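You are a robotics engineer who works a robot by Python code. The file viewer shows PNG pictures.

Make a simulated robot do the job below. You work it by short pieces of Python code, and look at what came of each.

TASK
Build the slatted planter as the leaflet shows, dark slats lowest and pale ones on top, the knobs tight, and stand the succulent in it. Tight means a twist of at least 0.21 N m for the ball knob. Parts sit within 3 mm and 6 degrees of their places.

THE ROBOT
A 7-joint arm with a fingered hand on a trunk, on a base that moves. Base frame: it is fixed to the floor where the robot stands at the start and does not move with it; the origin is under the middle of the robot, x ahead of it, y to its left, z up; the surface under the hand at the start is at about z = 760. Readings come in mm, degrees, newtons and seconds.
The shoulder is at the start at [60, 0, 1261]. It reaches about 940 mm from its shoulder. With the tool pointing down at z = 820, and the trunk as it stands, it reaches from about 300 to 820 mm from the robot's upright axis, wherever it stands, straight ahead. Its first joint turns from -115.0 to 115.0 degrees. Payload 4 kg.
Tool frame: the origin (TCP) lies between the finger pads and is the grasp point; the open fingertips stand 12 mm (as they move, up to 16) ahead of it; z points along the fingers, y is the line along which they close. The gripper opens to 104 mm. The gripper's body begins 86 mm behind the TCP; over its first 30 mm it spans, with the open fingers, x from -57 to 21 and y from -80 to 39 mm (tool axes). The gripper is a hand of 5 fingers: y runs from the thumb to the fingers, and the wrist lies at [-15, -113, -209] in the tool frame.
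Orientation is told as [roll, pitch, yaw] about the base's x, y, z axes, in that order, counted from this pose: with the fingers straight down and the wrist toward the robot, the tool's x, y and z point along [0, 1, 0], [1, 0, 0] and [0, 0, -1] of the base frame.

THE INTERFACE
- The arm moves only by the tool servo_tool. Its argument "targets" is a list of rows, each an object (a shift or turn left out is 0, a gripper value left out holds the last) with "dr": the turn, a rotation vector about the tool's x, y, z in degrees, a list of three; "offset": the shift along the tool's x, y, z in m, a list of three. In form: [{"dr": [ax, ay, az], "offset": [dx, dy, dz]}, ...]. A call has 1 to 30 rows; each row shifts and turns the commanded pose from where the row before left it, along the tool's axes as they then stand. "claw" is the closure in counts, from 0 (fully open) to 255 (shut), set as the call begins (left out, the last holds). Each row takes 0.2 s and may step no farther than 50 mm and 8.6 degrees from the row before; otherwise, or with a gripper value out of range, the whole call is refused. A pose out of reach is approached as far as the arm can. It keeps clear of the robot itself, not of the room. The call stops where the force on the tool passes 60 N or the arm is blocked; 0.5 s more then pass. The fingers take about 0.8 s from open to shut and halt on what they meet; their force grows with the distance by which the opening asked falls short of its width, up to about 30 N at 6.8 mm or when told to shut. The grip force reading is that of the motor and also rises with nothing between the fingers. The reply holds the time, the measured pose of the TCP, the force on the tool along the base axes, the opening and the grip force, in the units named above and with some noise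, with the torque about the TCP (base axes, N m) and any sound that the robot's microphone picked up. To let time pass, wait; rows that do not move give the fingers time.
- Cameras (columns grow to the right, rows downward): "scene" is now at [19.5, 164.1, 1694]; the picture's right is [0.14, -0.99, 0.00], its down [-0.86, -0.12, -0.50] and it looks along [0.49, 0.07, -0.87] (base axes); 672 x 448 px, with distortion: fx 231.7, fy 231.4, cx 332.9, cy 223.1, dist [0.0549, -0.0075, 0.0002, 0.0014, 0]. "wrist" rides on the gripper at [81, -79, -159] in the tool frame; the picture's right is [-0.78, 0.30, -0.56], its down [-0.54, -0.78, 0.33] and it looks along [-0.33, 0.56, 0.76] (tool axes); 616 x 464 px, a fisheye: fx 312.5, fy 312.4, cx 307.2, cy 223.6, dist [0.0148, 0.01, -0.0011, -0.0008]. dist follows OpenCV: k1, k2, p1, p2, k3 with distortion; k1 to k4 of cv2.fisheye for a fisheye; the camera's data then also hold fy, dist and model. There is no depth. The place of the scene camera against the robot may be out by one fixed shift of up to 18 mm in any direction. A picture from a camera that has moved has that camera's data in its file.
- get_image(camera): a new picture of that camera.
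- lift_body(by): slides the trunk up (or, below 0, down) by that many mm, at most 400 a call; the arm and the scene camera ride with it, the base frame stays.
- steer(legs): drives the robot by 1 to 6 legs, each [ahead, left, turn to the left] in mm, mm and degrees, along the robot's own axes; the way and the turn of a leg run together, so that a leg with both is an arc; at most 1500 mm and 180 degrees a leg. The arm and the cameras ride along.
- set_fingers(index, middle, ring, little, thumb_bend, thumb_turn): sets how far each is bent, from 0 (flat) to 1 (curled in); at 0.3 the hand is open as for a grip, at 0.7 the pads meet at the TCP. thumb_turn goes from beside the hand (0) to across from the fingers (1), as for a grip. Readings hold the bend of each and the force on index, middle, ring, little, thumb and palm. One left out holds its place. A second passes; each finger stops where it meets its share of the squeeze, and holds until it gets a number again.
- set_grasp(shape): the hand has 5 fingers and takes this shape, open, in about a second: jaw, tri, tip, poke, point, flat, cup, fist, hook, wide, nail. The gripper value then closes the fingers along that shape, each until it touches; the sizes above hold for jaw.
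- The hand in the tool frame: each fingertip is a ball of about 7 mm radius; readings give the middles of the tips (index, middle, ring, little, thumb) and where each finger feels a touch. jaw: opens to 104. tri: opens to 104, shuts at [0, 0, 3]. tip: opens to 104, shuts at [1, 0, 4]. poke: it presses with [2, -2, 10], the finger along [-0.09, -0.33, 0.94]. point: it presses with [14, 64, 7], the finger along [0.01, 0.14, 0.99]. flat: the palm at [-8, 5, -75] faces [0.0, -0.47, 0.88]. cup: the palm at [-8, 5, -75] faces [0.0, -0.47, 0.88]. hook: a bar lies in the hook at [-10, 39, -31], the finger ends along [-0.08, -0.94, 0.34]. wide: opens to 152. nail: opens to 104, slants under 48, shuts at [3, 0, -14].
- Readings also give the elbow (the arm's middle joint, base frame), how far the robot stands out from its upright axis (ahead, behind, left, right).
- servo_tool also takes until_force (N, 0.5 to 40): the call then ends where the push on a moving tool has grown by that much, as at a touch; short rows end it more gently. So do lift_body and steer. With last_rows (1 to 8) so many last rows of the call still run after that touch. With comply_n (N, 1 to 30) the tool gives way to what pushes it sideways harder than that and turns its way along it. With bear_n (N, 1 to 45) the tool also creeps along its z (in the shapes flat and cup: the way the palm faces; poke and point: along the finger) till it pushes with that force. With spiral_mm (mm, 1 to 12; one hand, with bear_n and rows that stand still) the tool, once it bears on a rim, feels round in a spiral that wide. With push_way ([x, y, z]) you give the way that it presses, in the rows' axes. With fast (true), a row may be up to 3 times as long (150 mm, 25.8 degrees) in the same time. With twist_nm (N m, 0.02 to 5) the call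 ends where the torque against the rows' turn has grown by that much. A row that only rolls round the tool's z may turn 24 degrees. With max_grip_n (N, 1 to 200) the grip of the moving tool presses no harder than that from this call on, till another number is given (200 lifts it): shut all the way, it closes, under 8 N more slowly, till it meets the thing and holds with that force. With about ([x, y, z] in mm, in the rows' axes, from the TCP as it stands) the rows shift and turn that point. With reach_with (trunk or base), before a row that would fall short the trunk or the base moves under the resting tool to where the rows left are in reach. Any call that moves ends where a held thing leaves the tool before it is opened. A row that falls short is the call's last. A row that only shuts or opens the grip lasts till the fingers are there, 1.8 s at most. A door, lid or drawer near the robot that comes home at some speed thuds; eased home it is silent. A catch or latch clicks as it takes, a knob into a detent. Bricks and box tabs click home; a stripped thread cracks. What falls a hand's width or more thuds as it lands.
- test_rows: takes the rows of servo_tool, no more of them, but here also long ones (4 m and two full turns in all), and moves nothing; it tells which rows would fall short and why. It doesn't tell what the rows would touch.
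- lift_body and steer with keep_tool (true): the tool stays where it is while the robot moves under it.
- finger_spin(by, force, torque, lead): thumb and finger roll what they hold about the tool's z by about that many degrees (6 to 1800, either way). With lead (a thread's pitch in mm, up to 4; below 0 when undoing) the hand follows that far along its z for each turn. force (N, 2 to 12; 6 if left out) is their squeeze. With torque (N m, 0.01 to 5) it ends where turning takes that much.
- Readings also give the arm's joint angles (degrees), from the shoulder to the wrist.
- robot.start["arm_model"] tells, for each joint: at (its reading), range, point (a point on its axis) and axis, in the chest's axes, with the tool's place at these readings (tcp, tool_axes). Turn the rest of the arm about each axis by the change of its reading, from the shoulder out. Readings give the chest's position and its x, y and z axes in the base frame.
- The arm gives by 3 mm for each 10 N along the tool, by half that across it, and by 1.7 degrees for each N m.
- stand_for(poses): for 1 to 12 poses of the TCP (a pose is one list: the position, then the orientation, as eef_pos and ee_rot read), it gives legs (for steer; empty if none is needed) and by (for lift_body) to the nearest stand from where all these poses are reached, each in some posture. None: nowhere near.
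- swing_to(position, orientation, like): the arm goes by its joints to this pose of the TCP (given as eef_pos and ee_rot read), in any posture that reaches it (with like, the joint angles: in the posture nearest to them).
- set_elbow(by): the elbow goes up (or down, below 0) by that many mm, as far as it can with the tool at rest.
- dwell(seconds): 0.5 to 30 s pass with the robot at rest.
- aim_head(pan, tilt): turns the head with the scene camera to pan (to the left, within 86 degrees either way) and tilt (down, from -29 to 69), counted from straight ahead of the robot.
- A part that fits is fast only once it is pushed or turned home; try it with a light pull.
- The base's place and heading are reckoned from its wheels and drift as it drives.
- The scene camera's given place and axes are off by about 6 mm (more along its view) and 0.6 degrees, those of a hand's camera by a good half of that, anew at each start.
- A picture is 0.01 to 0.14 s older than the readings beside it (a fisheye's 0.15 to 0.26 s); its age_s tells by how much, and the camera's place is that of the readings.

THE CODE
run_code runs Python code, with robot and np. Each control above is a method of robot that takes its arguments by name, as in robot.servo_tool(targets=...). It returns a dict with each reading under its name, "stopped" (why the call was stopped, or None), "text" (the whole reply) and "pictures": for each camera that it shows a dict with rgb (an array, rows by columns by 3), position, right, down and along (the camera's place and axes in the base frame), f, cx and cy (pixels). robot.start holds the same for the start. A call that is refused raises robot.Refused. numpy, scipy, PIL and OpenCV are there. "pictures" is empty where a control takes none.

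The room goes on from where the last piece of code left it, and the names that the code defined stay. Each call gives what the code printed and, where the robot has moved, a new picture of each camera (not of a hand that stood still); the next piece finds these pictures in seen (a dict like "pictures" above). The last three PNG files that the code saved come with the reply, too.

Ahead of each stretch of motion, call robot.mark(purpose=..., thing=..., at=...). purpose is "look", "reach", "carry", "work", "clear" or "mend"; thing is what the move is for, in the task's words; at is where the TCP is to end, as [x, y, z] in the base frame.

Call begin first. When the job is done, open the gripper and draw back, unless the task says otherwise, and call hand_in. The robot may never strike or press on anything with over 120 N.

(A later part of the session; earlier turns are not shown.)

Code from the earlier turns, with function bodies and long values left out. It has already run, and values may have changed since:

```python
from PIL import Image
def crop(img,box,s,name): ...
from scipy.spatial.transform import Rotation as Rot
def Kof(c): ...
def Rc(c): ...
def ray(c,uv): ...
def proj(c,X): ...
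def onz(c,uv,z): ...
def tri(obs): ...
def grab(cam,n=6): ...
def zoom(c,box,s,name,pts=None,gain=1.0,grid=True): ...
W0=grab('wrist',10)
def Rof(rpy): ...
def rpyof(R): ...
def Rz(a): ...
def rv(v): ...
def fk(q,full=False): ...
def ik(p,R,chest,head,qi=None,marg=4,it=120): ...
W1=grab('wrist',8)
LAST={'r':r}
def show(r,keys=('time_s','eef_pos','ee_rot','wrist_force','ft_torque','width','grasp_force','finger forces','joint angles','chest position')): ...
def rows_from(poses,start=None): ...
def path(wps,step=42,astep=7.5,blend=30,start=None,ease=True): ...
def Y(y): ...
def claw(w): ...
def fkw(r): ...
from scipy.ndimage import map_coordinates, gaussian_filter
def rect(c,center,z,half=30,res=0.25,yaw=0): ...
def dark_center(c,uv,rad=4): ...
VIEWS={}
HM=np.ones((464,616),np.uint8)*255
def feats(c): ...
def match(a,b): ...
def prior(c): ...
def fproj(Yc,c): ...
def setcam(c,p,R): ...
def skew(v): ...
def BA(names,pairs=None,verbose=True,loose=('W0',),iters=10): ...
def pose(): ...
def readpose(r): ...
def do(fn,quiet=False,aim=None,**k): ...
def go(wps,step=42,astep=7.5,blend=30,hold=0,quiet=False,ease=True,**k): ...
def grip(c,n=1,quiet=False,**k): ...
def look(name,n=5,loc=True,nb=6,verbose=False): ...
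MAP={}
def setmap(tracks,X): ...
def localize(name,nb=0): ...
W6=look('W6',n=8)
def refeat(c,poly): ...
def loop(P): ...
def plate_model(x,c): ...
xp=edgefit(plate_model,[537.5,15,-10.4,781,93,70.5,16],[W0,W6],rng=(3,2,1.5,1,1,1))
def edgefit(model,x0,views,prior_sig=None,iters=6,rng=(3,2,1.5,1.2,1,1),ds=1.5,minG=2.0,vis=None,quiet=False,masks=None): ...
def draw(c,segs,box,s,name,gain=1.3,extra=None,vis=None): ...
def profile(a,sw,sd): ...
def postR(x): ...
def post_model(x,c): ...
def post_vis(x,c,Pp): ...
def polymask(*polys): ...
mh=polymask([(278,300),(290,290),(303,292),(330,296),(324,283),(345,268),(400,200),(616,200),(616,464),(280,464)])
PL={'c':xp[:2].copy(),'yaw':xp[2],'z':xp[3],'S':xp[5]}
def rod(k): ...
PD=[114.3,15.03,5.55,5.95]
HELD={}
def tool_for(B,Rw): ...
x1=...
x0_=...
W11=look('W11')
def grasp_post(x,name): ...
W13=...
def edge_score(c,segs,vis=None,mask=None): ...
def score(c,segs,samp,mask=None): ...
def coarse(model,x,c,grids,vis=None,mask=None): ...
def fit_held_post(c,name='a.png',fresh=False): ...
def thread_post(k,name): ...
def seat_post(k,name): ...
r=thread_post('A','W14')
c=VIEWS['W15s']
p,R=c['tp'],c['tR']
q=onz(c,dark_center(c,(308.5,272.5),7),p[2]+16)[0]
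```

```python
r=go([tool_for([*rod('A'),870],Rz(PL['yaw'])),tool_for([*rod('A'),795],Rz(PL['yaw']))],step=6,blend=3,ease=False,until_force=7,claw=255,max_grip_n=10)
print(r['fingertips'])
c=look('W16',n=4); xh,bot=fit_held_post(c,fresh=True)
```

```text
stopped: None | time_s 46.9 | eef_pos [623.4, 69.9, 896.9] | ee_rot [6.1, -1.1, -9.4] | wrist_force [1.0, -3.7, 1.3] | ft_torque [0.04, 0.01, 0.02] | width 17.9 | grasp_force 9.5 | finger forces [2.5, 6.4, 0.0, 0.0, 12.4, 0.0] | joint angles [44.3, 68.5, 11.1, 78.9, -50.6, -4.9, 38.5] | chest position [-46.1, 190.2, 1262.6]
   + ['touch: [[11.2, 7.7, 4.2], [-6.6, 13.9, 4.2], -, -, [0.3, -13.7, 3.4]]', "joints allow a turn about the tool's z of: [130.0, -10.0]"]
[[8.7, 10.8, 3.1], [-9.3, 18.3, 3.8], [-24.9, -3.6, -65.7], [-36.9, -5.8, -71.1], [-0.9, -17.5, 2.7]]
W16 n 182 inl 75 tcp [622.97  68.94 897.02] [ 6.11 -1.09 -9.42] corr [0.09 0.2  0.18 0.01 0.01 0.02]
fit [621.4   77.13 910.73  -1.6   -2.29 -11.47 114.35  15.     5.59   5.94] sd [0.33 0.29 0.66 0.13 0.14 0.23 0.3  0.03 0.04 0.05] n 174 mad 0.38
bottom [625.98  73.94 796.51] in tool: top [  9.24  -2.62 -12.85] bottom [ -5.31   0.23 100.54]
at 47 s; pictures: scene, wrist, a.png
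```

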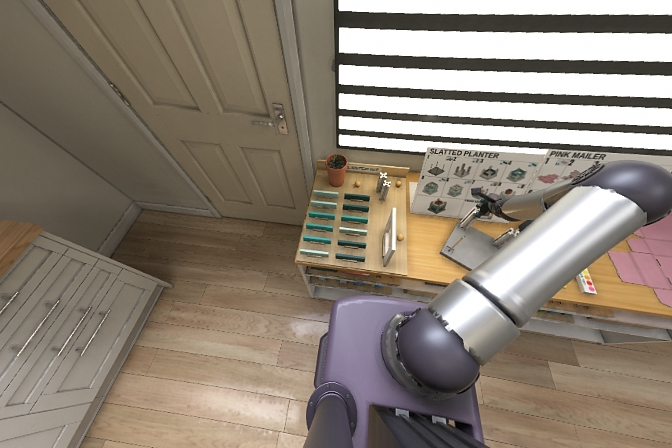

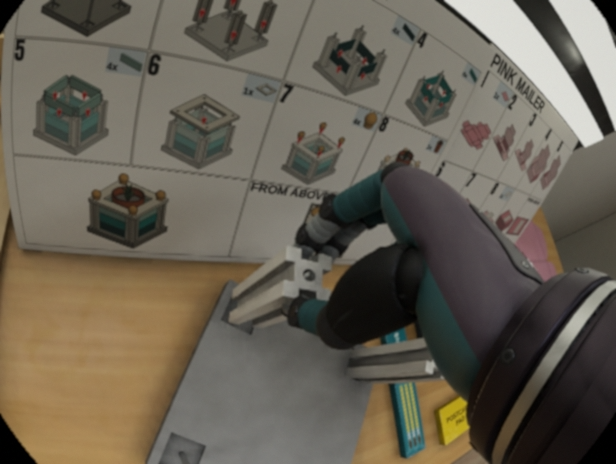

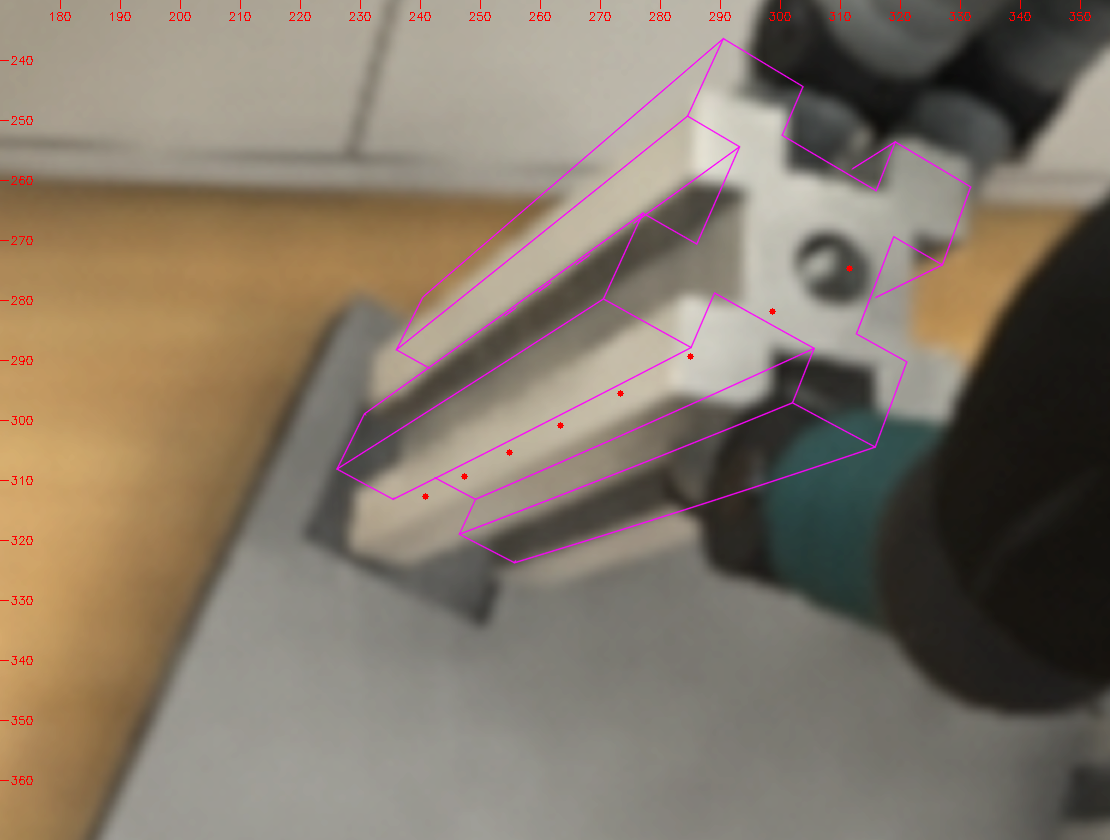

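```python
def fit_post_on_rod(c,k,ztop,name='a.png',mask=None):
    mask=mh if mask is None else mask
    x=np.array([*rod(k),ztop,0,0,PL['yaw'],*PD]); best=(-1,x)
    for yw in np.arange(-44,45,4):
        y=x.copy(); y[5]+=yw; y=coarse(post_model,y,c,[(0,[-1.5,0,1.5]),(1,[-1.5,0,1.5]),(2,np.arange(-4,4.1,2))],post_vis,mask)
        s=score(c,post_model(y,c),edge_score(c,post_model(y,c),lambda P:post_vis(y,c,P)),mask)
        if s>best[0]: best=(s,y)
    x=edgefit(post_model,best[1],[c],prior_sig=[9,9,3,2,2,9,.3,.03,.05,.05],vis=post_vis,masks=[mask],iters=7,rng=(3,3,2,1.5,1.2,1,1))
    p,R=c['tp'],c['tR']; Rw=postR(x); bot=x[:3]-x[6]*Rw[:,2]
    HELD.update(top=R.T@(x[:3]-p),R=R.T@Rw,b=R.T@(bot-p)); print('bottom',bot,'in tool: top',HELD['top'],'bottom',HELD['b'])
    if name: draw(c,post_model(x,c),(170,230,355,370),6,name,vis=lambda P:post_vis(x,c,P))
    return x,bot
xh,bot=fit_post_on_rod(c,'A',912)
xp7=edgefit(plate_model,xp,[c],prior_sig=[9,9,9,1,.01,.01,.1],rng=(2,1.5,1,1),iters=4,masks=[polymask([(228,290),(616,100),(616,464),(345,385),(228,324)])])
```

```text
fit [618.47  74.52 913.5   -0.12  -0.17   6.64 114.5   15.01   5.53   6.  ] sd [0.22 0.21 0.45 0.08 0.08 0.13 0.29 0.03 0.03 0.03] n 463 mad 0.17
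bottom [618.81  74.28 799.01] in tool: top [  6.51  -5.03 -15.98] bottom [-5.86 -6.84 97.83]
fit [536.09  17.36 -10.28 784.53  94.22  70.37  15.84] sd [0.11 0.05 0.04 0.17 0.01 0.01 0.06] n 257 mad 0.11
at 47 s; pictures: a.png
```

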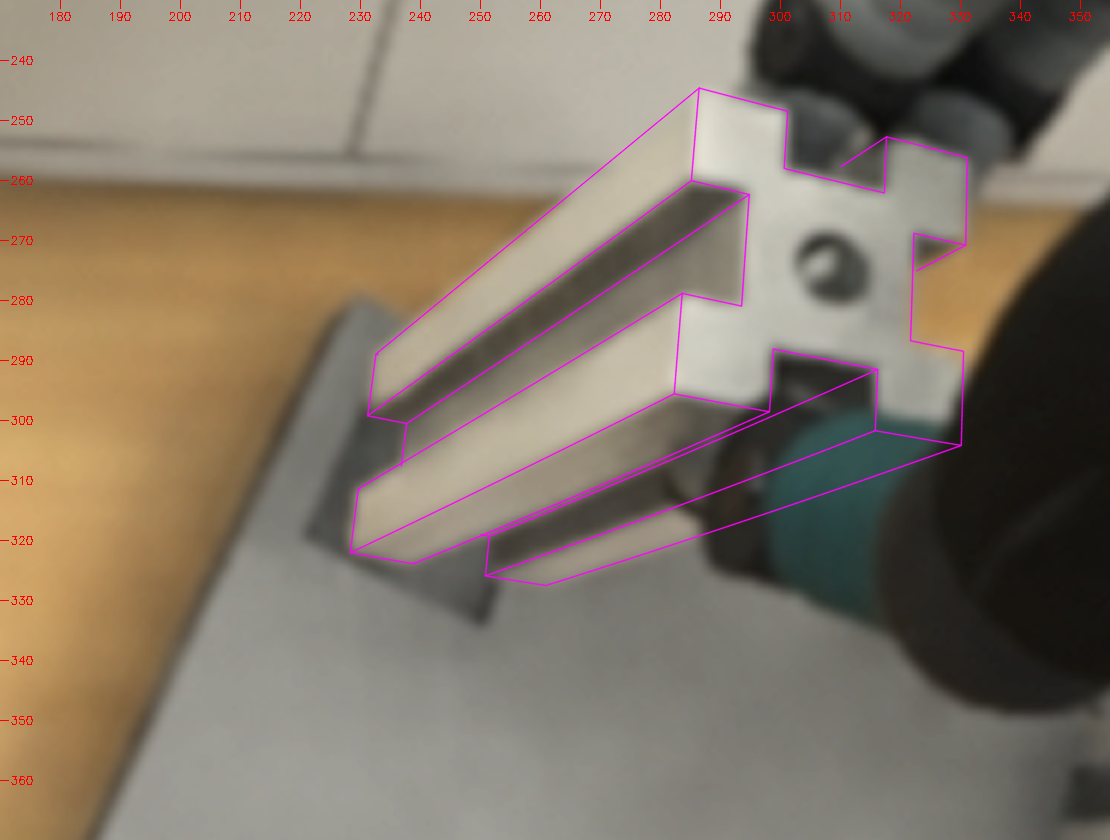

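```python
r=go([tool_for([*(rod('A')+[0,-0.3]),789],Rz(PL['yaw']))],step=15,astep=4,hold=1)
c=look('W17',n=4); xh,bot=fit_post_on_rod(c,'A',903)
```

```text
stopped: None | time_s 48.6 | eef_pos [620.5, 68.9, 886.8] | ee_rot [6.1, -1.0, -26.3] | wrist_force [-0.6, -2.7, 1.3] | ft_torque [0.02, 0.01, 0.02] | width 17.8 | grasp_force 10.5 | finger forces [2.5, 6.7, 0.1, 0.0, 11.9, 0.0] | joint angles [25.4, 68.9, -11.5, 81.1, -25.1, -8.7, 47.5] | chest position [-46.4, 191.2, 1262.7]
   + ['touch: [[11.9, 8.0, 3.9], [-6.4, 12.7, 3.7], -, -, [0.0, -14.0, 3.1]]', "joints allow a turn about the tool's z of: [110.0, -20.0]"]
W17 n 142 inl 58 tcp [619.59  68.06 886.05] [  6.12  -1.05 -26.19] corr [-0.43 -0.28 -0.4   0.   -0.05 -0.12]
fit [617.5   74.68 901.68  -0.27  -0.12 -10.22 114.44  15.02   5.55   5.98] sd [0.15 0.27 0.47 0.1  0.06 0.13 0.29 0.03 0.03 0.03] n 455 mad 0.17
bottom [617.74  74.14 787.24] in tool: top [  6.66  -4.51 -15.1 ] bottom [-5.9  -6.15 98.64]
at 49 s; pictures: scene, wrist, a.png
```

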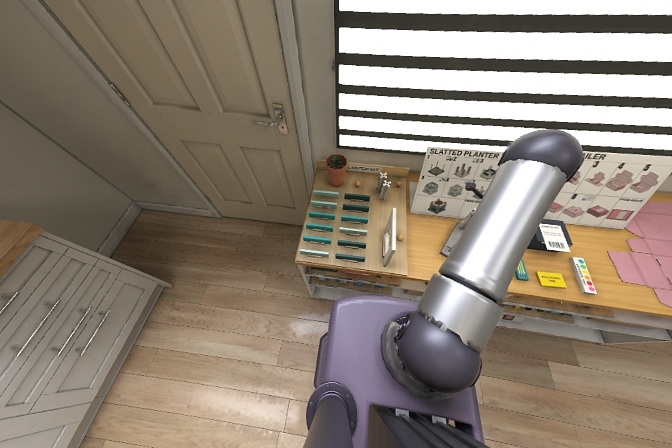

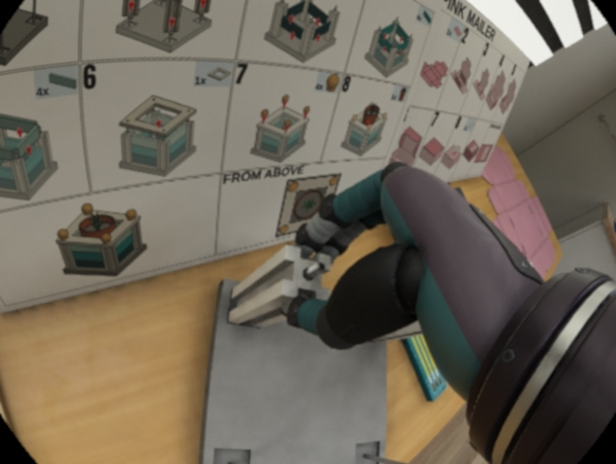

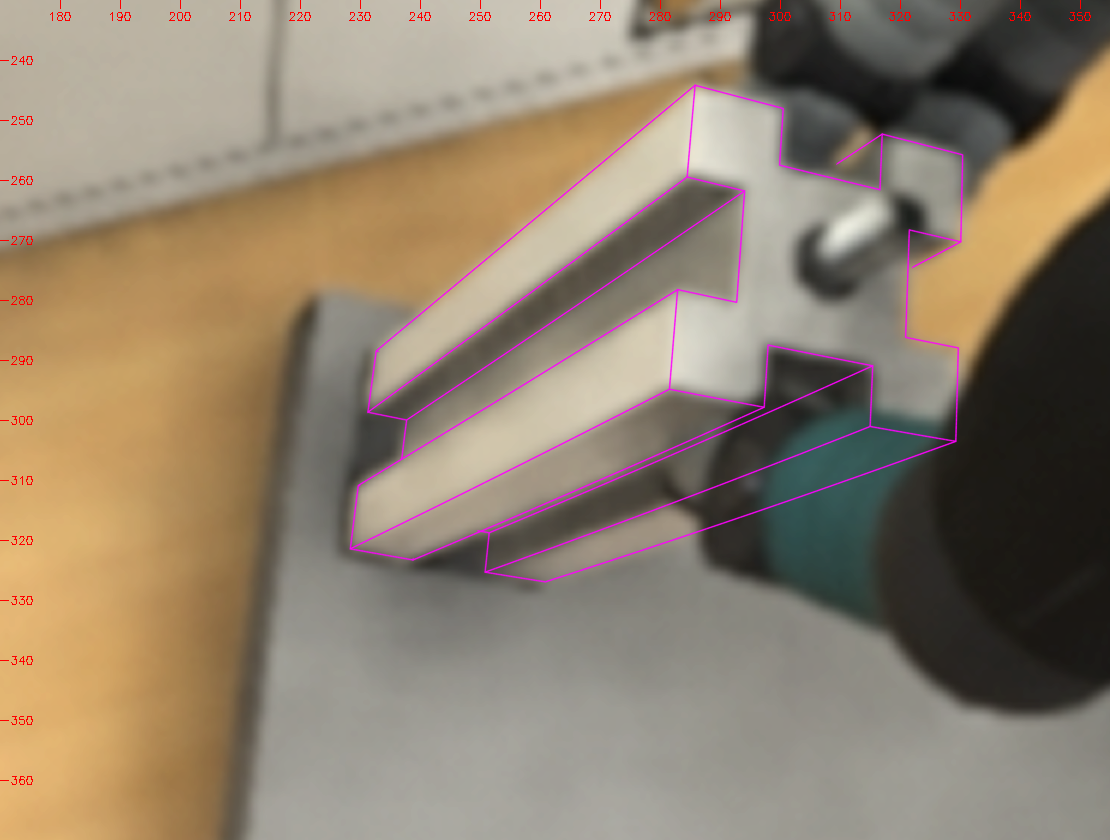

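```python
p,R=pose()
r=go([(p+[0,-0.5,-13],R)],step=3,ease=False,until_force=5)
c=look('W18',n=4); xh,bot=fit_post_on_rod(c,'A',893)
```

```text
stopped: stopped in row 5: the force on the tool changed by as much as was asked; the commanded pose now lies on the row's line, as far along as the tool got | time_s 50.5 | eef_pos [619.3, 68.6, 877.5] | ee_rot [6.1, -0.9, -26.4] | wrist_force [0.5, -2.4, 0.5] | ft_torque [-0.02, -0.03, 0.03] | width 18.2 | grasp_force 10.0 | finger forces [2.7, 8.0, 0.0, 0.0, 13.0, 0.1] | joint angles [25.2, 70.4, -11.9, 80.3, -24.4, -9.2, 47.4] | chest position [-46.6, 191.3, 1262.6]
   + ['touch: [[6.8, 9.7, 3.0], [-7.3, 14.2, 2.8], -, -, [1.3, -13.9, 2.3]]', "joints allow a turn about the tool's z of: [110.0, -20.0]", "stopped in row 5: the force on the tool changed by as much as was asked; the commanded pose now lies on the row's line, as far along as the tool got"]
W18 n 134 inl 55 tcp [619.15  67.33 876.15] [  6.14  -0.98 -26.37] corr [-0.12 -0.74 -1.   -0.01 -0.03  0.02]
fit [617.38  74.58 892.65  -0.89  -0.39 -10.08 114.26  15.03   5.54   6.  ] sd [0.16 0.28 0.49 0.12 0.08 0.14 0.29 0.03 0.03 0.04] n 439 mad 0.23
bottom [618.15  72.8  778.4 ] in tool: top [  7.45  -4.52 -15.87] bottom [-6.02 -5.   97.59]
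at 50 s; pictures: scene, wrist, a.png
```

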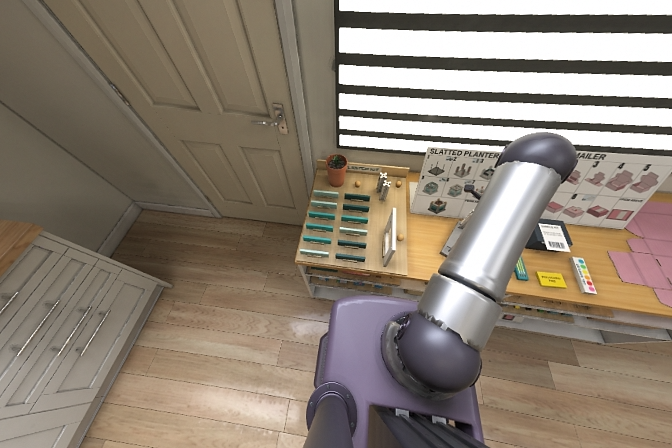

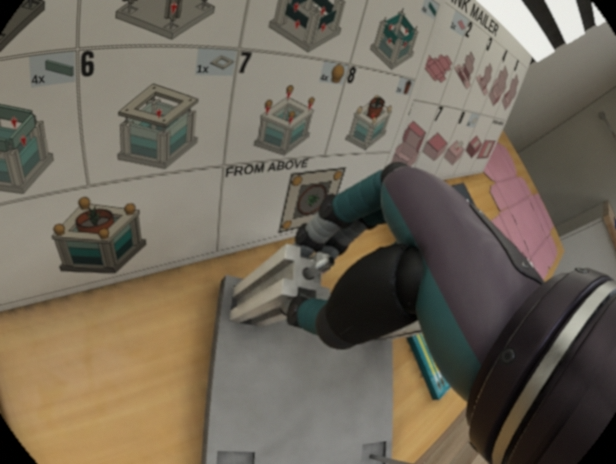

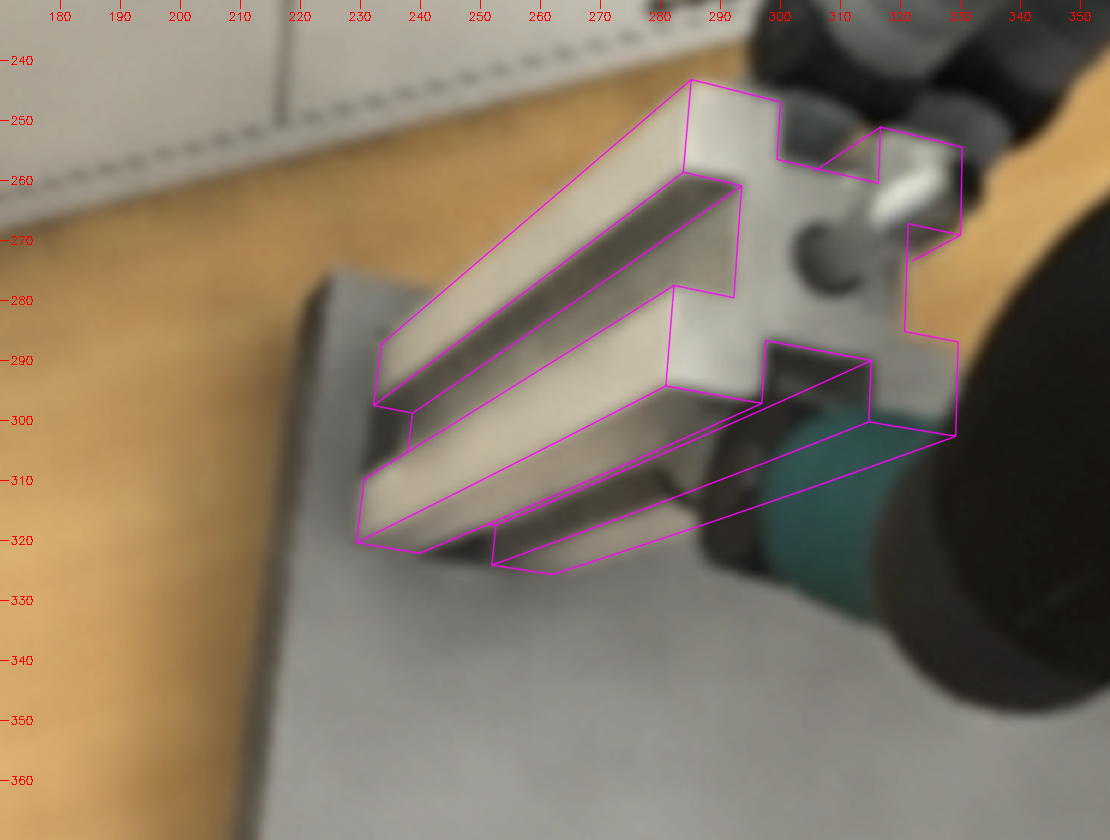

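```python
refeat(W13,[(215,300),(230,278),(310,235),(330,330),(235,330)])
for k in ('W10','W16','W18'): refeat(VIEWS[k],[(215,300),(230,278),(295,230),(330,330),(235,330)])
tracks,X=BA(['W0','W1','W2','W3','W4','W6','W10','W11','W12','W13','W18']); setmap(tracks,X); print(len(MAP['X']))
x1=edgefit(post_model,x1,[W11,VIEWS['W12'],W1],prior_sig=[9,9,.3,.05,.05,9,.3,.03,.05,.05],vis=post_vis,rng=(2,1.5,1,1),iters=4,masks=[HM,HM,None])
x0_=edgefit(post_model,x0_,[W11,VIEWS['W12'],W1],prior_sig=[9,9,.3,.05,.05,9,.3,.03,.05,.05],vis=post_vis,rng=(2,1.5,1,1),iters=4,masks=[HM,HM,None])
xp=edgefit(plate_model,xp,[W0,W6,W13,VIEWS['W10']],rng=(2,1.5,1,1),iters=4,masks=[None,None,polymask([(215,290),(616,100),(616,464),(265,380),(215,330)]),polymask([(215,280),(616,100),(616,464),(265,380),(215,330)])])
p,R=pose()
def test(wps):
    r=robot.test_rows(targets=rows_from([(np.array(a,float),b) for a,b in wps])); print(r['text'])
test([(p+[0,0,75],R),([600,250,985],Y(-55)),([621,439,922],Y(-81)),([621,439,867],Y(-81)),([615,439,1030],Y(-81))])
```

```text
tracks 1427 median err 0.2 mount [-0.51 -1.57  0.7 ] [ 0.02 -0.01 -0.01] tips [-0.09  0.46  0.05 -0.15  0.23 -0.28]
   W0 460 [ 467.92  -80.66 1083.4 ] [-0.02  0.06 -0.23] d [-0.04 -1.17  0.32] [-0.01  0.   -0.22] eef [ 0.22 -0.96  0.1 ] cam [-0.74 -1.51  1.04] fk [ 0.4  -1.04 -0.19]
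   W1 265 [ 420.48  267.48 1082.76] [-0.03  0.11 18.88] d [-0.58 -1.44 -0.51] [ 0.05  0.05 -0.03] eef [-1.32 -2.52  0.86] cam [-0.33 -1.59 -1.66] fk [-0.1  -0.21 -0.74]
   W2 496 [ 396.3   275.05 1000.83] [0.09 0.19 0.06] d [-0.7   0.79 -0.21] [-0.03 -0.03  0.02] eef [-0.5   0.75 -0.47] cam [-1.23  0.33  0.47] fk [-0.37  1.29 -0.62]
   W3 519 [390.26 276.85 916.1 ] [-0.06 -0.15 -9.95] d [ 0.04 -0.74  0.62] [ 0.03 -0.04  0.08] eef [-1.14 -0.85  1.1 ] cam [-0.2  -0.9   0.41] fk [ 1.44 -0.47  0.37]
   W4 425 [389.11 275.96 868.25] [ -0.18  -0.05 -10.1 ] d [ 0.43 -0.2   1.  ] [ 0.    0.03 -0.  ] eef [-0.89 -0.74  1.45] cam [ 0.34 -0.18  0.6 ] fk [1.84 0.31 0.95]
   W6 559 [ 597.15  -67.7  1084.41] [  0.54   0.32 -10.35] d [-0.08  0.92 -0.1 ] [0.09 0.1  0.08] eef [-0.35  0.5   0.61] cam [-0.41  0.23 -0.46] fk [ 0.53  2.04 -0.44]
   W10 336 [597.33 -65.06 876.34] [ 0.37 -0.33 -9.52] d [-0.5  -0.55  0.08] [-0.03  0.   -0.01] eef [-1.07 -1.66  1.44] cam [-1.03  0.24 -0.89] fk [ 0.58 -0.24 -0.31]
   W11 214 [569.9  388.71 921.28] [-0.29  0.05 34.83] d [ 0.85 -0.01 -0.07] [-0.05 -0.02 -0.09] eef [ 0.6   0.51 -0.12] cam [ 0.71 -1.05  1.06] fk [ 1.23  0.52 -1.17]
   W12 183 [574.65 383.83 868.1 ] [ 0.09 -0.19 35.72] d [ 0.2   1.35 -0.4 ] [-0.03  0.02  0.02] eef [0.25 1.33 0.9 ] cam [ 0.42  0.79 -0.76] fk [-0.07  1.94 -1.34]
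   W13 506 [ 621.04   71.8  1042.46] [  0.01   0.16 -10.22] d [ 0.44 -0.22 -0.1 ] [ 0.02 -0.07 -0.01] eef [-0.66  0.1   0.36] cam [ 0.79 -0.05 -0.98] fk [ 1.18 -0.7   0.32]
   W18 443 [619.18  68.15 876.65] [  6.12  -1.01 -26.4 ] d [-0.09  0.09 -0.51] [-0.05 -0.04 -0.05] eef [-0.12 -0.45 -0.85] cam [-1.36 -0.7  -0.56] fk [ 1.22  1.42 -0.11]
2471
fit [620.48 440.36 883.32   0.1   -0.02   8.41 114.33  15.     5.67   5.89] sd [0.18 0.06 0.19 0.03 0.05 0.19 0.25 0.02 0.02 0.04] n 952 mad 0.21
fit [658.13 470.83 883.4    0.14   0.02  22.99 114.15  15.1    5.47   5.93] sd [0.22 0.08 0.19 0.04 0.05 0.14 0.24 0.02 0.03 0.04] n 863 mad 0.22
fit [536.34  17.62 -10.23 784.85  93.94  70.09  15.83] sd [0.02 0.02 0.02 0.1  0.03 0.03 0.02] n 2073 mad 0.1
every row is in reach
fingertips at the last pose, as now bent (base frame): [[625.0, 430.0, 1027.0], [610.0, 422.0, 1026.0], [590.0, 440.0, 1096.0], [578.0, 440.0, 1100.0], [613.0, 457.0, 1027.0]]
at 50 s; pictures: scene, wrist
```

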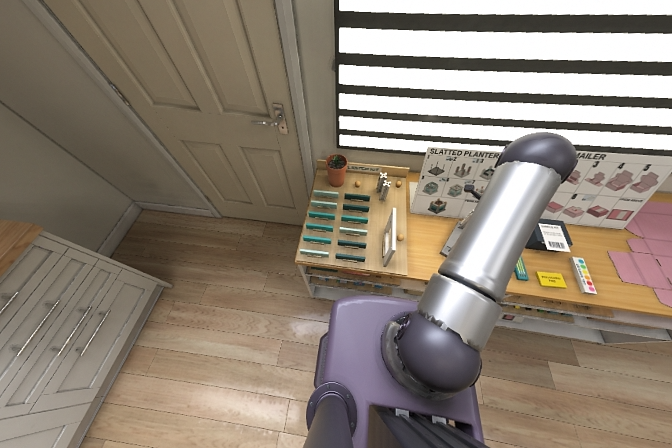

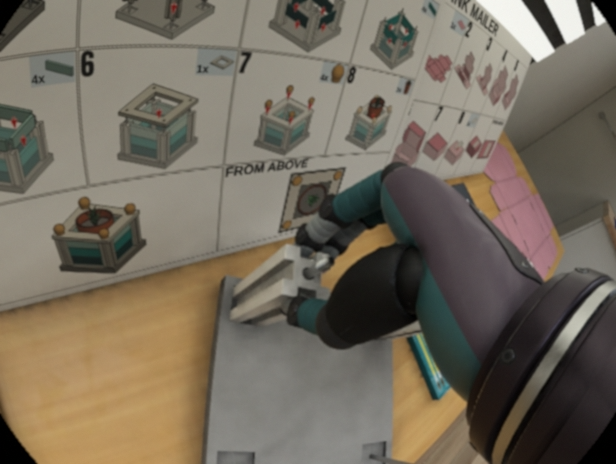

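```python
PL.update(c=xp[:2].copy(),yaw=xp[2],z=xp[3],S=70.05)
robot.mark(purpose="clear",thing="post",at=[619,68,950])
p,R=pose()
r=grip(claw(54),quiet=True)
r=go([(p+[0,0,70],R)],quiet=True)
robot.mark(purpose="reach",thing="post",at=[621,438,868])
r=go([([605,150,985],Y(-40)),([612,400,975],Y(-78)),([620.8,438,922],Y(-81.6))],blend=60)
c=look('W19')
x1=edgefit(post_model,x1,[c],prior_sig=[9,9,.3,.05,.05,9,.3,.03,.05,.05],vis=post_vis,masks=[mh])
draw(c,post_model(x1,c),(170,170,355,370),6,'a.png',vis=lambda P:post_vis(x1,c,P))
```

```text
stopped: None | time_s 57.0 | eef_pos [622.6, 436.2, 921.7] | ee_rot [0.0, -0.2, -81.8] | wrist_force [-0.1, -0.1, -0.5] | ft_torque [-0.02, -0.02, 0.01] | width 54.3 | grasp_force 0.0 | finger forces [0.0, 0.0, 0.1, 0.0, 0.1, 0.1] | joint angles [-18.9, 91.1, -37.9, 25.3, 4.5, 81.1, 112.9] | chest position [-45.3, 194.1, 1263.2]
   + ["joints allow a turn about the tool's z of: [0.0, -190.0]"]
W19 n 0 inl 0 tcp [622.73 436.61 921.81] [ -0.06  -0.19 -81.75] corr [0. 0. 0. 0. 0. 0.]
fit [621.99 438.56 883.1    0.11   0.02   7.83 114.3   14.97   5.67   5.9 ] sd [0.1  0.14 0.27 0.05 0.04 0.25 0.3  0.03 0.04 0.04] n 292 mad 0.24
at 57 s; pictures: scene, wrist, a.png
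```

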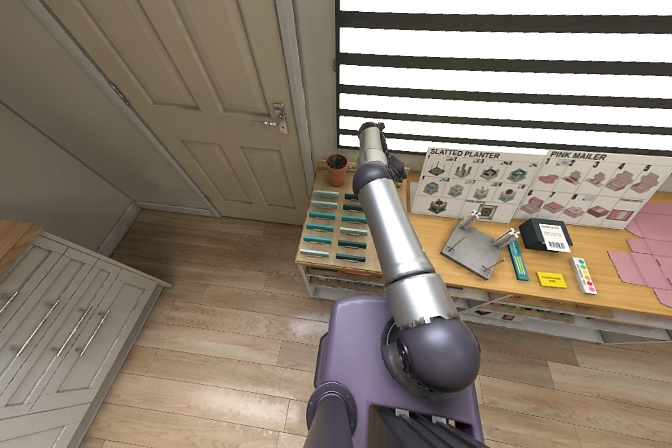

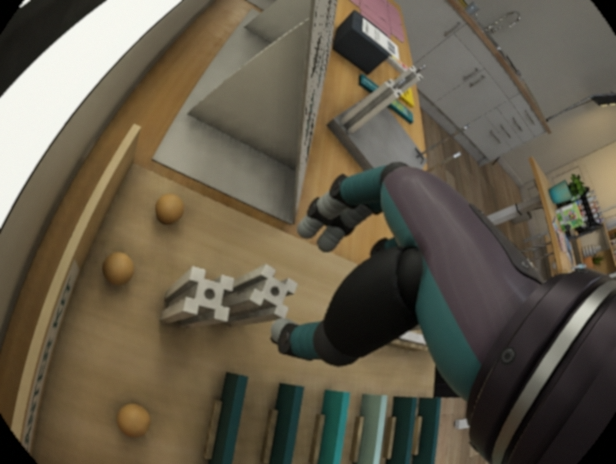

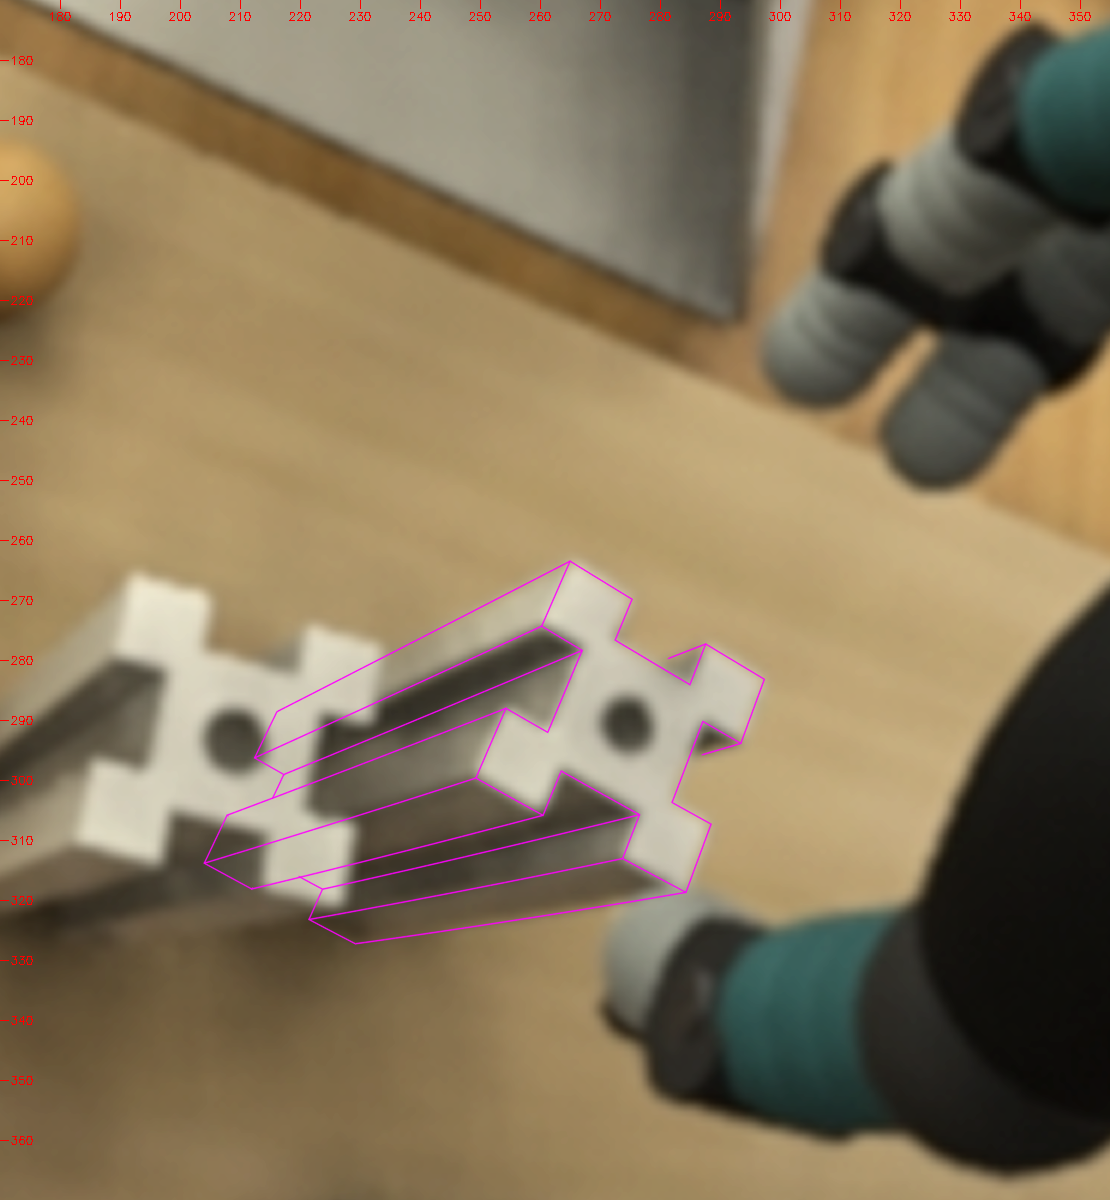

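```python
def grasp_post(x,yaw,name):
    tgt=np.r_[x[:2]+2.0*Rz(yaw)[:2,0],867.5]
    robot.mark(purpose="reach",thing="post",at=tgt.round(1).tolist())
    go([(tgt+[0,0,30],Y(yaw)),(tgt,Y(yaw))],step=20,blend=10,quiet=True)
    c=look(name,n=4); h=dark_center(c,proj(c,x[:3])[0],9); h=dark_center(c,h,7); q=onz(c,h,883.4)[0]; e=c['tR'].T@(q-c['tp']); print('post in tool',e)
    assert np.hypot(e[0],e[1]+2)<5
    p,R=pose()
    if abs(e[0])>0.7 or abs(e[1]+2)>1.5: go([(p+R@[e[0],e[1]+2.0,0],R)],claw=claw(42),quiet=True)
    r=grip(255,max_grip_n=10); print(r['fingertips']); return r
r=grasp_post(x1,x1[5]-90,'W20')
HELD.update(top=np.array([0.5,-2.5,-15.8]),R=Y(0).T,b=np.array([0,-2.5,98.5]))
if 14<r['width']<30:
    robot.mark(purpose="carry",thing="post",at=[*(rod('C')+[3,0]).round(1),876])
    p,R=pose()
    r=go([(p+[-5,-4,120],R),([560,300,1055],Y(-55)),tool_for([*rod('C'),945],Rz(PL['yaw']))],blend=60); print(r['fingertips'])
    c=look('W21',n=6)
    xh,bot=fit_held_post(c,fresh=True); print(rod('C'))
```

```text
W20 n 1 inl 0 tcp [622.13 436.64 868.04] [  0.11   0.14 -82.15] corr [0. 0. 0. 0. 0. 0.]
post in tool [ -0.19  -2.57 -15.36]
stopped: None | time_s 60.6 | eef_pos [622.1, 436.2, 867.7] | ee_rot [0.1, 0.1, -82.2] | wrist_force [0.9, -0.2, -0.5] | ft_torque [-0.03, 0.01, 0.0] | width 20.0 | grasp_force 10.0 | finger forces [4.5, 3.6, 0.0, 0.1, 10.8, 0.0] | joint angles [-15.2, 100.0, -37.4, 13.8, 4.6, 83.1, 116.2] | chest position [-45.2, 194.1, 1263.2]
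   + ['mean force: [0.02, -0.01, 0.12]', 'touch: [[9.0, 11.5, 3.6], [-10.6, 8.3, 4.3], -, -, [0.1, -15.5, 2.2]]', "joints allow a turn about the tool's z of: [0.0, -190.0]"]
[[9.4, 17.3, 4.5], [-7.9, 12.8, 3.5], [-25.5, -7.0, -60.6], [-36.2, -7.2, -67.5], [0.4, -19.4, 1.9]]
stopped: None | time_s 65.7 | eef_pos [458.9, -37.7, 1043.1] | ee_rot [-0.1, 0.0, -10.1] | wrist_force [-0.1, -0.4, 0.0] | ft_torque [-0.03, 0.03, 0.01] | width 19.0 | grasp_force 9.8 | finger forces [5.5, 3.5, 0.0, 0.0, 11.0, 0.0] | joint angles [83.9, 44.1, 36.9, 107.5, -68.4, 5.5, 33.0] | chest position [-46.8, 191.1, 1262.6]
   + ['touch: [[9.3, 11.8, 3.8], [-11.0, 8.7, 3.1], -, -, [2.6, -16.1, 2.7]]', "joints allow a turn about the tool's z of: [0.0, -180.0]"]
[[9.4, 17.3, 4.5], [-8.0, 11.3, 4.3], [-24.6, -4.2, -65.7], [-37.4, -5.5, -69.9], [2.4, -19.3, 3.3]]
W21 n 263 inl 232 tcp [ 458.16  -38.51 1043.97] [  0.03   0.   -10.15] corr [-0.23 -0.28  0.67 -0.01  0.04  0.03]
fit [ 456.75  -35.12 1056.37   -2.32   -1.62   -6.44  114.37   15.01    5.51    5.96] sd [0.32 0.39 0.64 0.15 0.14 0.19 0.3  0.03 0.04 0.04] n 236 mad 0.15
bottom [459.98 -39.75 942.15] in tool: top [  3.1   -1.98 -12.4 ] bottom [ -0.96   2.02 101.82]
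[454.96 -38.87]
at 66 s; pictures: scene, wrist, a.png
```

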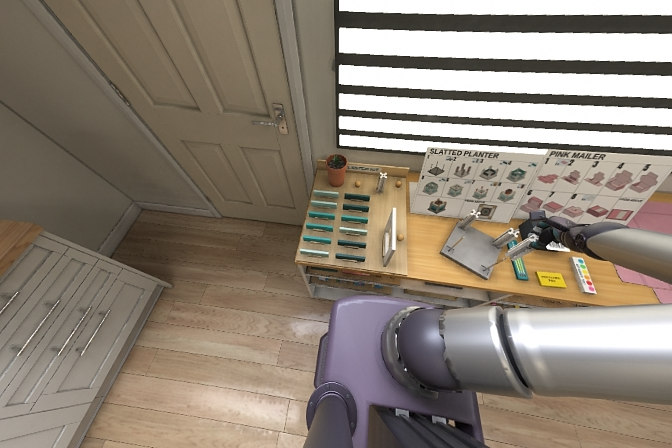

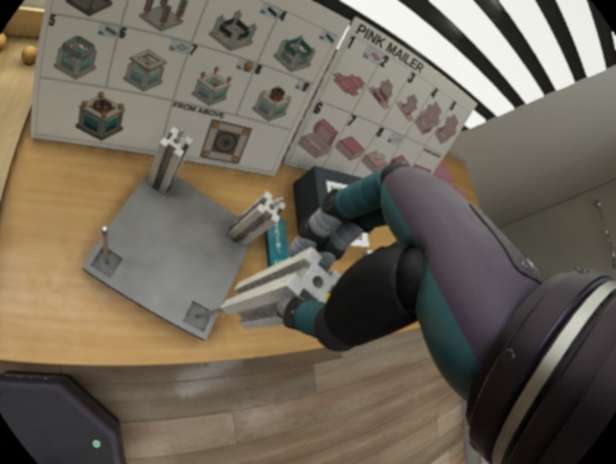

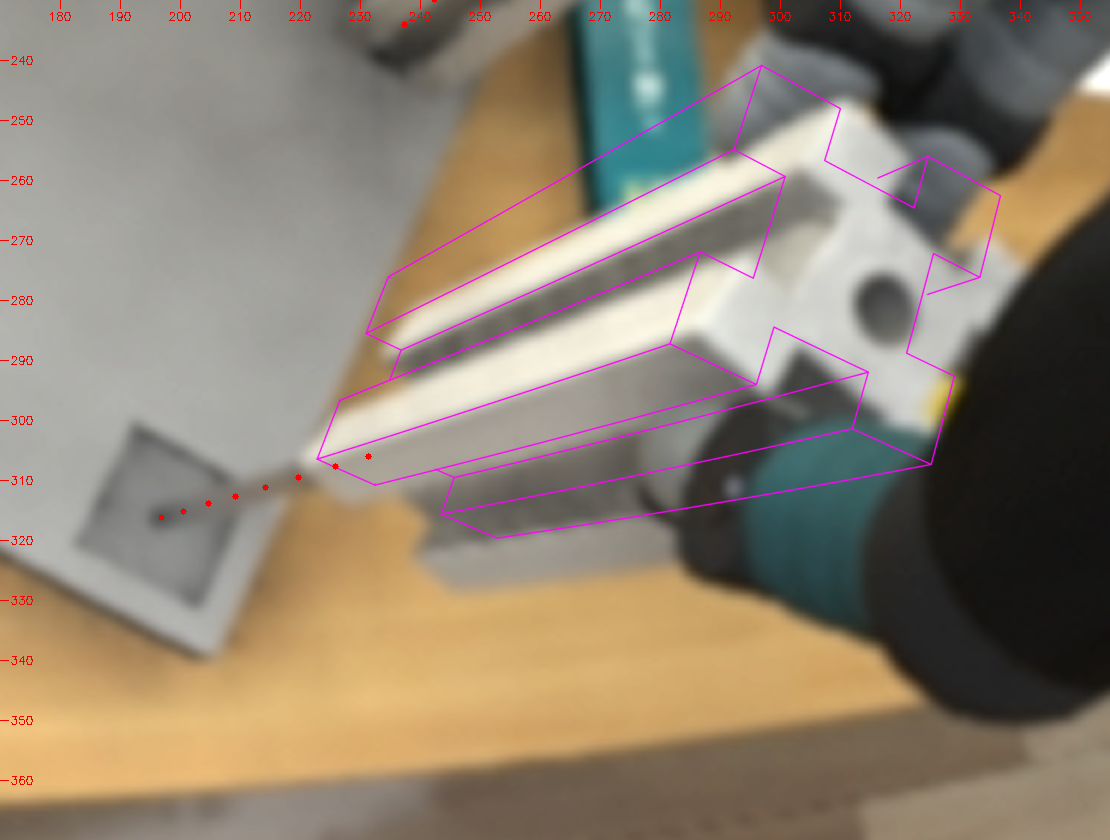

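```python
def fit_held_post(c,name='a.png',fresh=True):
    p,R=c['tp'],c['tR']; tt,Rt=HELD['top'],HELD['R']
    Rw=R@Rt; yaw=np.degrees(np.arctan2(Rw[1,0],Rw[0,0])); tl=np.degrees(Rot.from_matrix(Rw@Rz(yaw).T).as_rotvec())
    top=p+R@tt
    # bore: darkest compact blob near the expected place
    g=c['rgb'].astype(float).mean(2); dg=gaussian_filter(g,2.5)-gaussian_filter(g,6); u0=proj(c,top)[0].round().astype(int)
    sub=dg[u0[1]-10:u0[1]+11,u0[0]-10:u0[0]+11]; iy,ix=np.unravel_index(sub.argmin(),sub.shape); h=dark_center(c,(u0[0]-10.+ix,u0[1]-10.+iy),7)
    top=onz(c,h,(p+R@[0,-3,-15.7])[2])[0]; best=(-1,None)
    for yw in np.arange(-24,25,4):
        y=coarse(post_model,[*top,tl[0],tl[1],yaw+yw,*PD],c,[(3,np.arange(-4,4.1,1)),(4,np.arange(-4,4.1,1))],post_vis,mh)
        s=score(c,post_model(y,c),edge_score(c,post_model(y,c),lambda P:post_vis(y,c,P)),mh)
        if s>best[0]: best=(s,y)
    x=edgefit(post_model,best[1],[c],prior_sig=[9,9,1.2,9,9,9,.3,.03,.05,.05],vis=post_vis,masks=[mh],iters=7,rng=(3,3,2,1.5,1.2,1,1))
    Rw=postR(x); bot=x[:3]-x[6]*Rw[:,2]
    HELD.update(top=R.T@(x[:3]-p),R=R.T@Rw,b=R.T@(bot-p),n=len(LAST['e'])); print('bottom',bot,'in tool: top',HELD['top'],'bottom',HELD['b'])
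    if name: draw(c,post_model(x,c),(170,230,355,370),6,name,vis=lambda P:post_vis(x,c,P),extra=[[*rod(k),z] for k in 'ABCD' for z in (916,900,880,860,840,820,800,780)])
    return x,bot
HELD.update(top=np.array([0.5,-4,-15.8]),R=Y(0).T)
xh,bot=fit_held_post(c)
xp7=edgefit(plate_model,xp,[c],prior_sig=[9,9,9,1,.01,.01,.1],rng=(2,1.5,1,1),iters=4,masks=[polymask([(218,300),(235,270),(616,100),(616,464),(218,320)],[(140,120),(200,120),(190,200),(140,200)],[(222,190),(290,190),(290,250),(222,250)])])
```

```text
fit [ 452.5   -38.25 1059.56   -0.43   -0.03  -21.8   114.32   15.03    5.55    5.96] sd [0.19 0.27 0.43 0.1  0.07 0.13 0.29 0.03 0.03 0.04] n 458 mad 0.2
bottom [452.55 -39.11 945.24] in tool: top [ -0.73  -5.61 -15.59] bottom [-1.64 -5.41 98.73]
fit [536.26  17.73 -10.25 784.96  93.94  70.09  15.88] sd [0.07 0.07 0.05 0.27 0.01 0.01 0.05] n 333 mad 0.07
at 66 s; pictures: a.png
```

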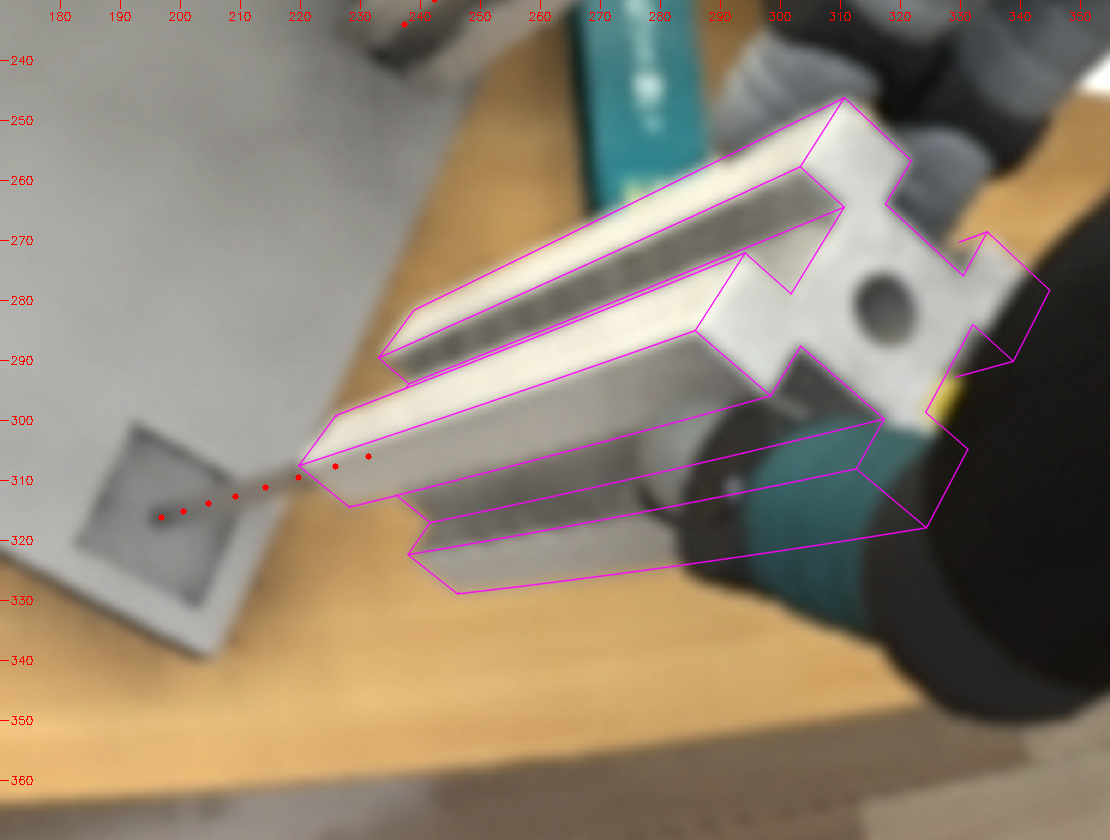

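```python
def lower_post(k,name):
    r=go([tool_for([*rod(k),870],Rz(PL['yaw'])),tool_for([*rod(k),790],Rz(PL['yaw']))],step=10,ease=False,until_force=7)
    c=look(name,n=4); x,bot=fit_post_on_rod(c,k,pose()[0][2]+16); return r,x,bot
r=thread_post('C','W22')
if r is not None and r['stopped'] is None: r,xh,bot=lower_post('C','W23')
```

```text
W22 n 267 inl 236 tcp [ 460.91  -37.42 1019.48] [0.67 0.18 1.26] corr [-0.61 -0.17  0.37 -0.01 -0.03 -0.02]
fit [ 455.45  -38.9  1034.4     0.1    -0.16  -10.31  114.47   15.02    5.55    5.92] sd [0.25 0.23 0.46 0.09 0.1  0.13 0.29 0.03 0.03 0.04] n 474 mad 0.19
bottom [455.76 -38.7  919.93] in tool: top [ -1.18  -5.54 -14.92] bottom [-2.32 -4.86 99.54]
miss [-0.81 -0.17  0.  ]
stopped: None | time_s 68.8 | eef_pos [458.6, -37.2, 992.5] | ee_rot [0.8, 0.1, 1.3] | wrist_force [0.3, 0.3, 0.0] | ft_torque [-0.02, -0.04, 0.01] | width 17.7 | grasp_force 9.8 | finger forces [5.0, 3.6, 0.1, 0.0, 10.8, 0.0] | joint angles [93.5, 59.6, 48.0, 103.2, -70.1, 10.6, 12.7] | chest position [-46.9, 190.6, 1262.6]
   + ['touch: [[9.1, 11.8, 4.4], [-11.1, 7.8, 3.6], -, -, [1.0, -15.2, 3.5]]', "joints allow a turn about the tool's z of: [0.0, -170.0]"]
stopped: None | time_s 73.4 | eef_pos [462.1, -38.0, 890.3] | ee_rot [0.0, 0.5, 1.3] | wrist_force [0.6, -0.1, -1.8] | ft_torque [0.0, -0.01, -0.01] | width 18.7 | grasp_force 10.4 | finger forces [5.4, 3.6, 0.1, 0.0, 10.7, 0.0] | joint angles [71.9, 64.1, 18.7, 97.4, -63.3, -11.5, 15.5] | chest position [-47.7, 190.5, 1262.8]
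   + ['touch: [[9.2, 11.4, 4.5], [-11.4, 7.6, 4.4], -, -, [1.5, -14.8, 3.4]]', "joints allow a turn about the tool's z of: [220.0, 0.0]"]
W23 n 195 inl 150 tcp [461.16 -38.13 891.11] [0.14 0.44 1.27] corr [ 0.16 -0.03  1.11 -0.03  0.04  0.04]
fit [455.83 -39.85 906.28  -0.32   0.22 -10.5  114.51  15.02   5.55   5.92] sd [0.27 0.25 0.48 0.09 0.1  0.14 0.29 0.03 0.03 0.04] n 458 mad 0.22
bottom [455.4  -40.49 791.78] in tool: top [ -1.56  -5.48 -15.14] bottom [-2.48 -5.05 99.37]
at 73 s; pictures: scene, wrist, a.png
```

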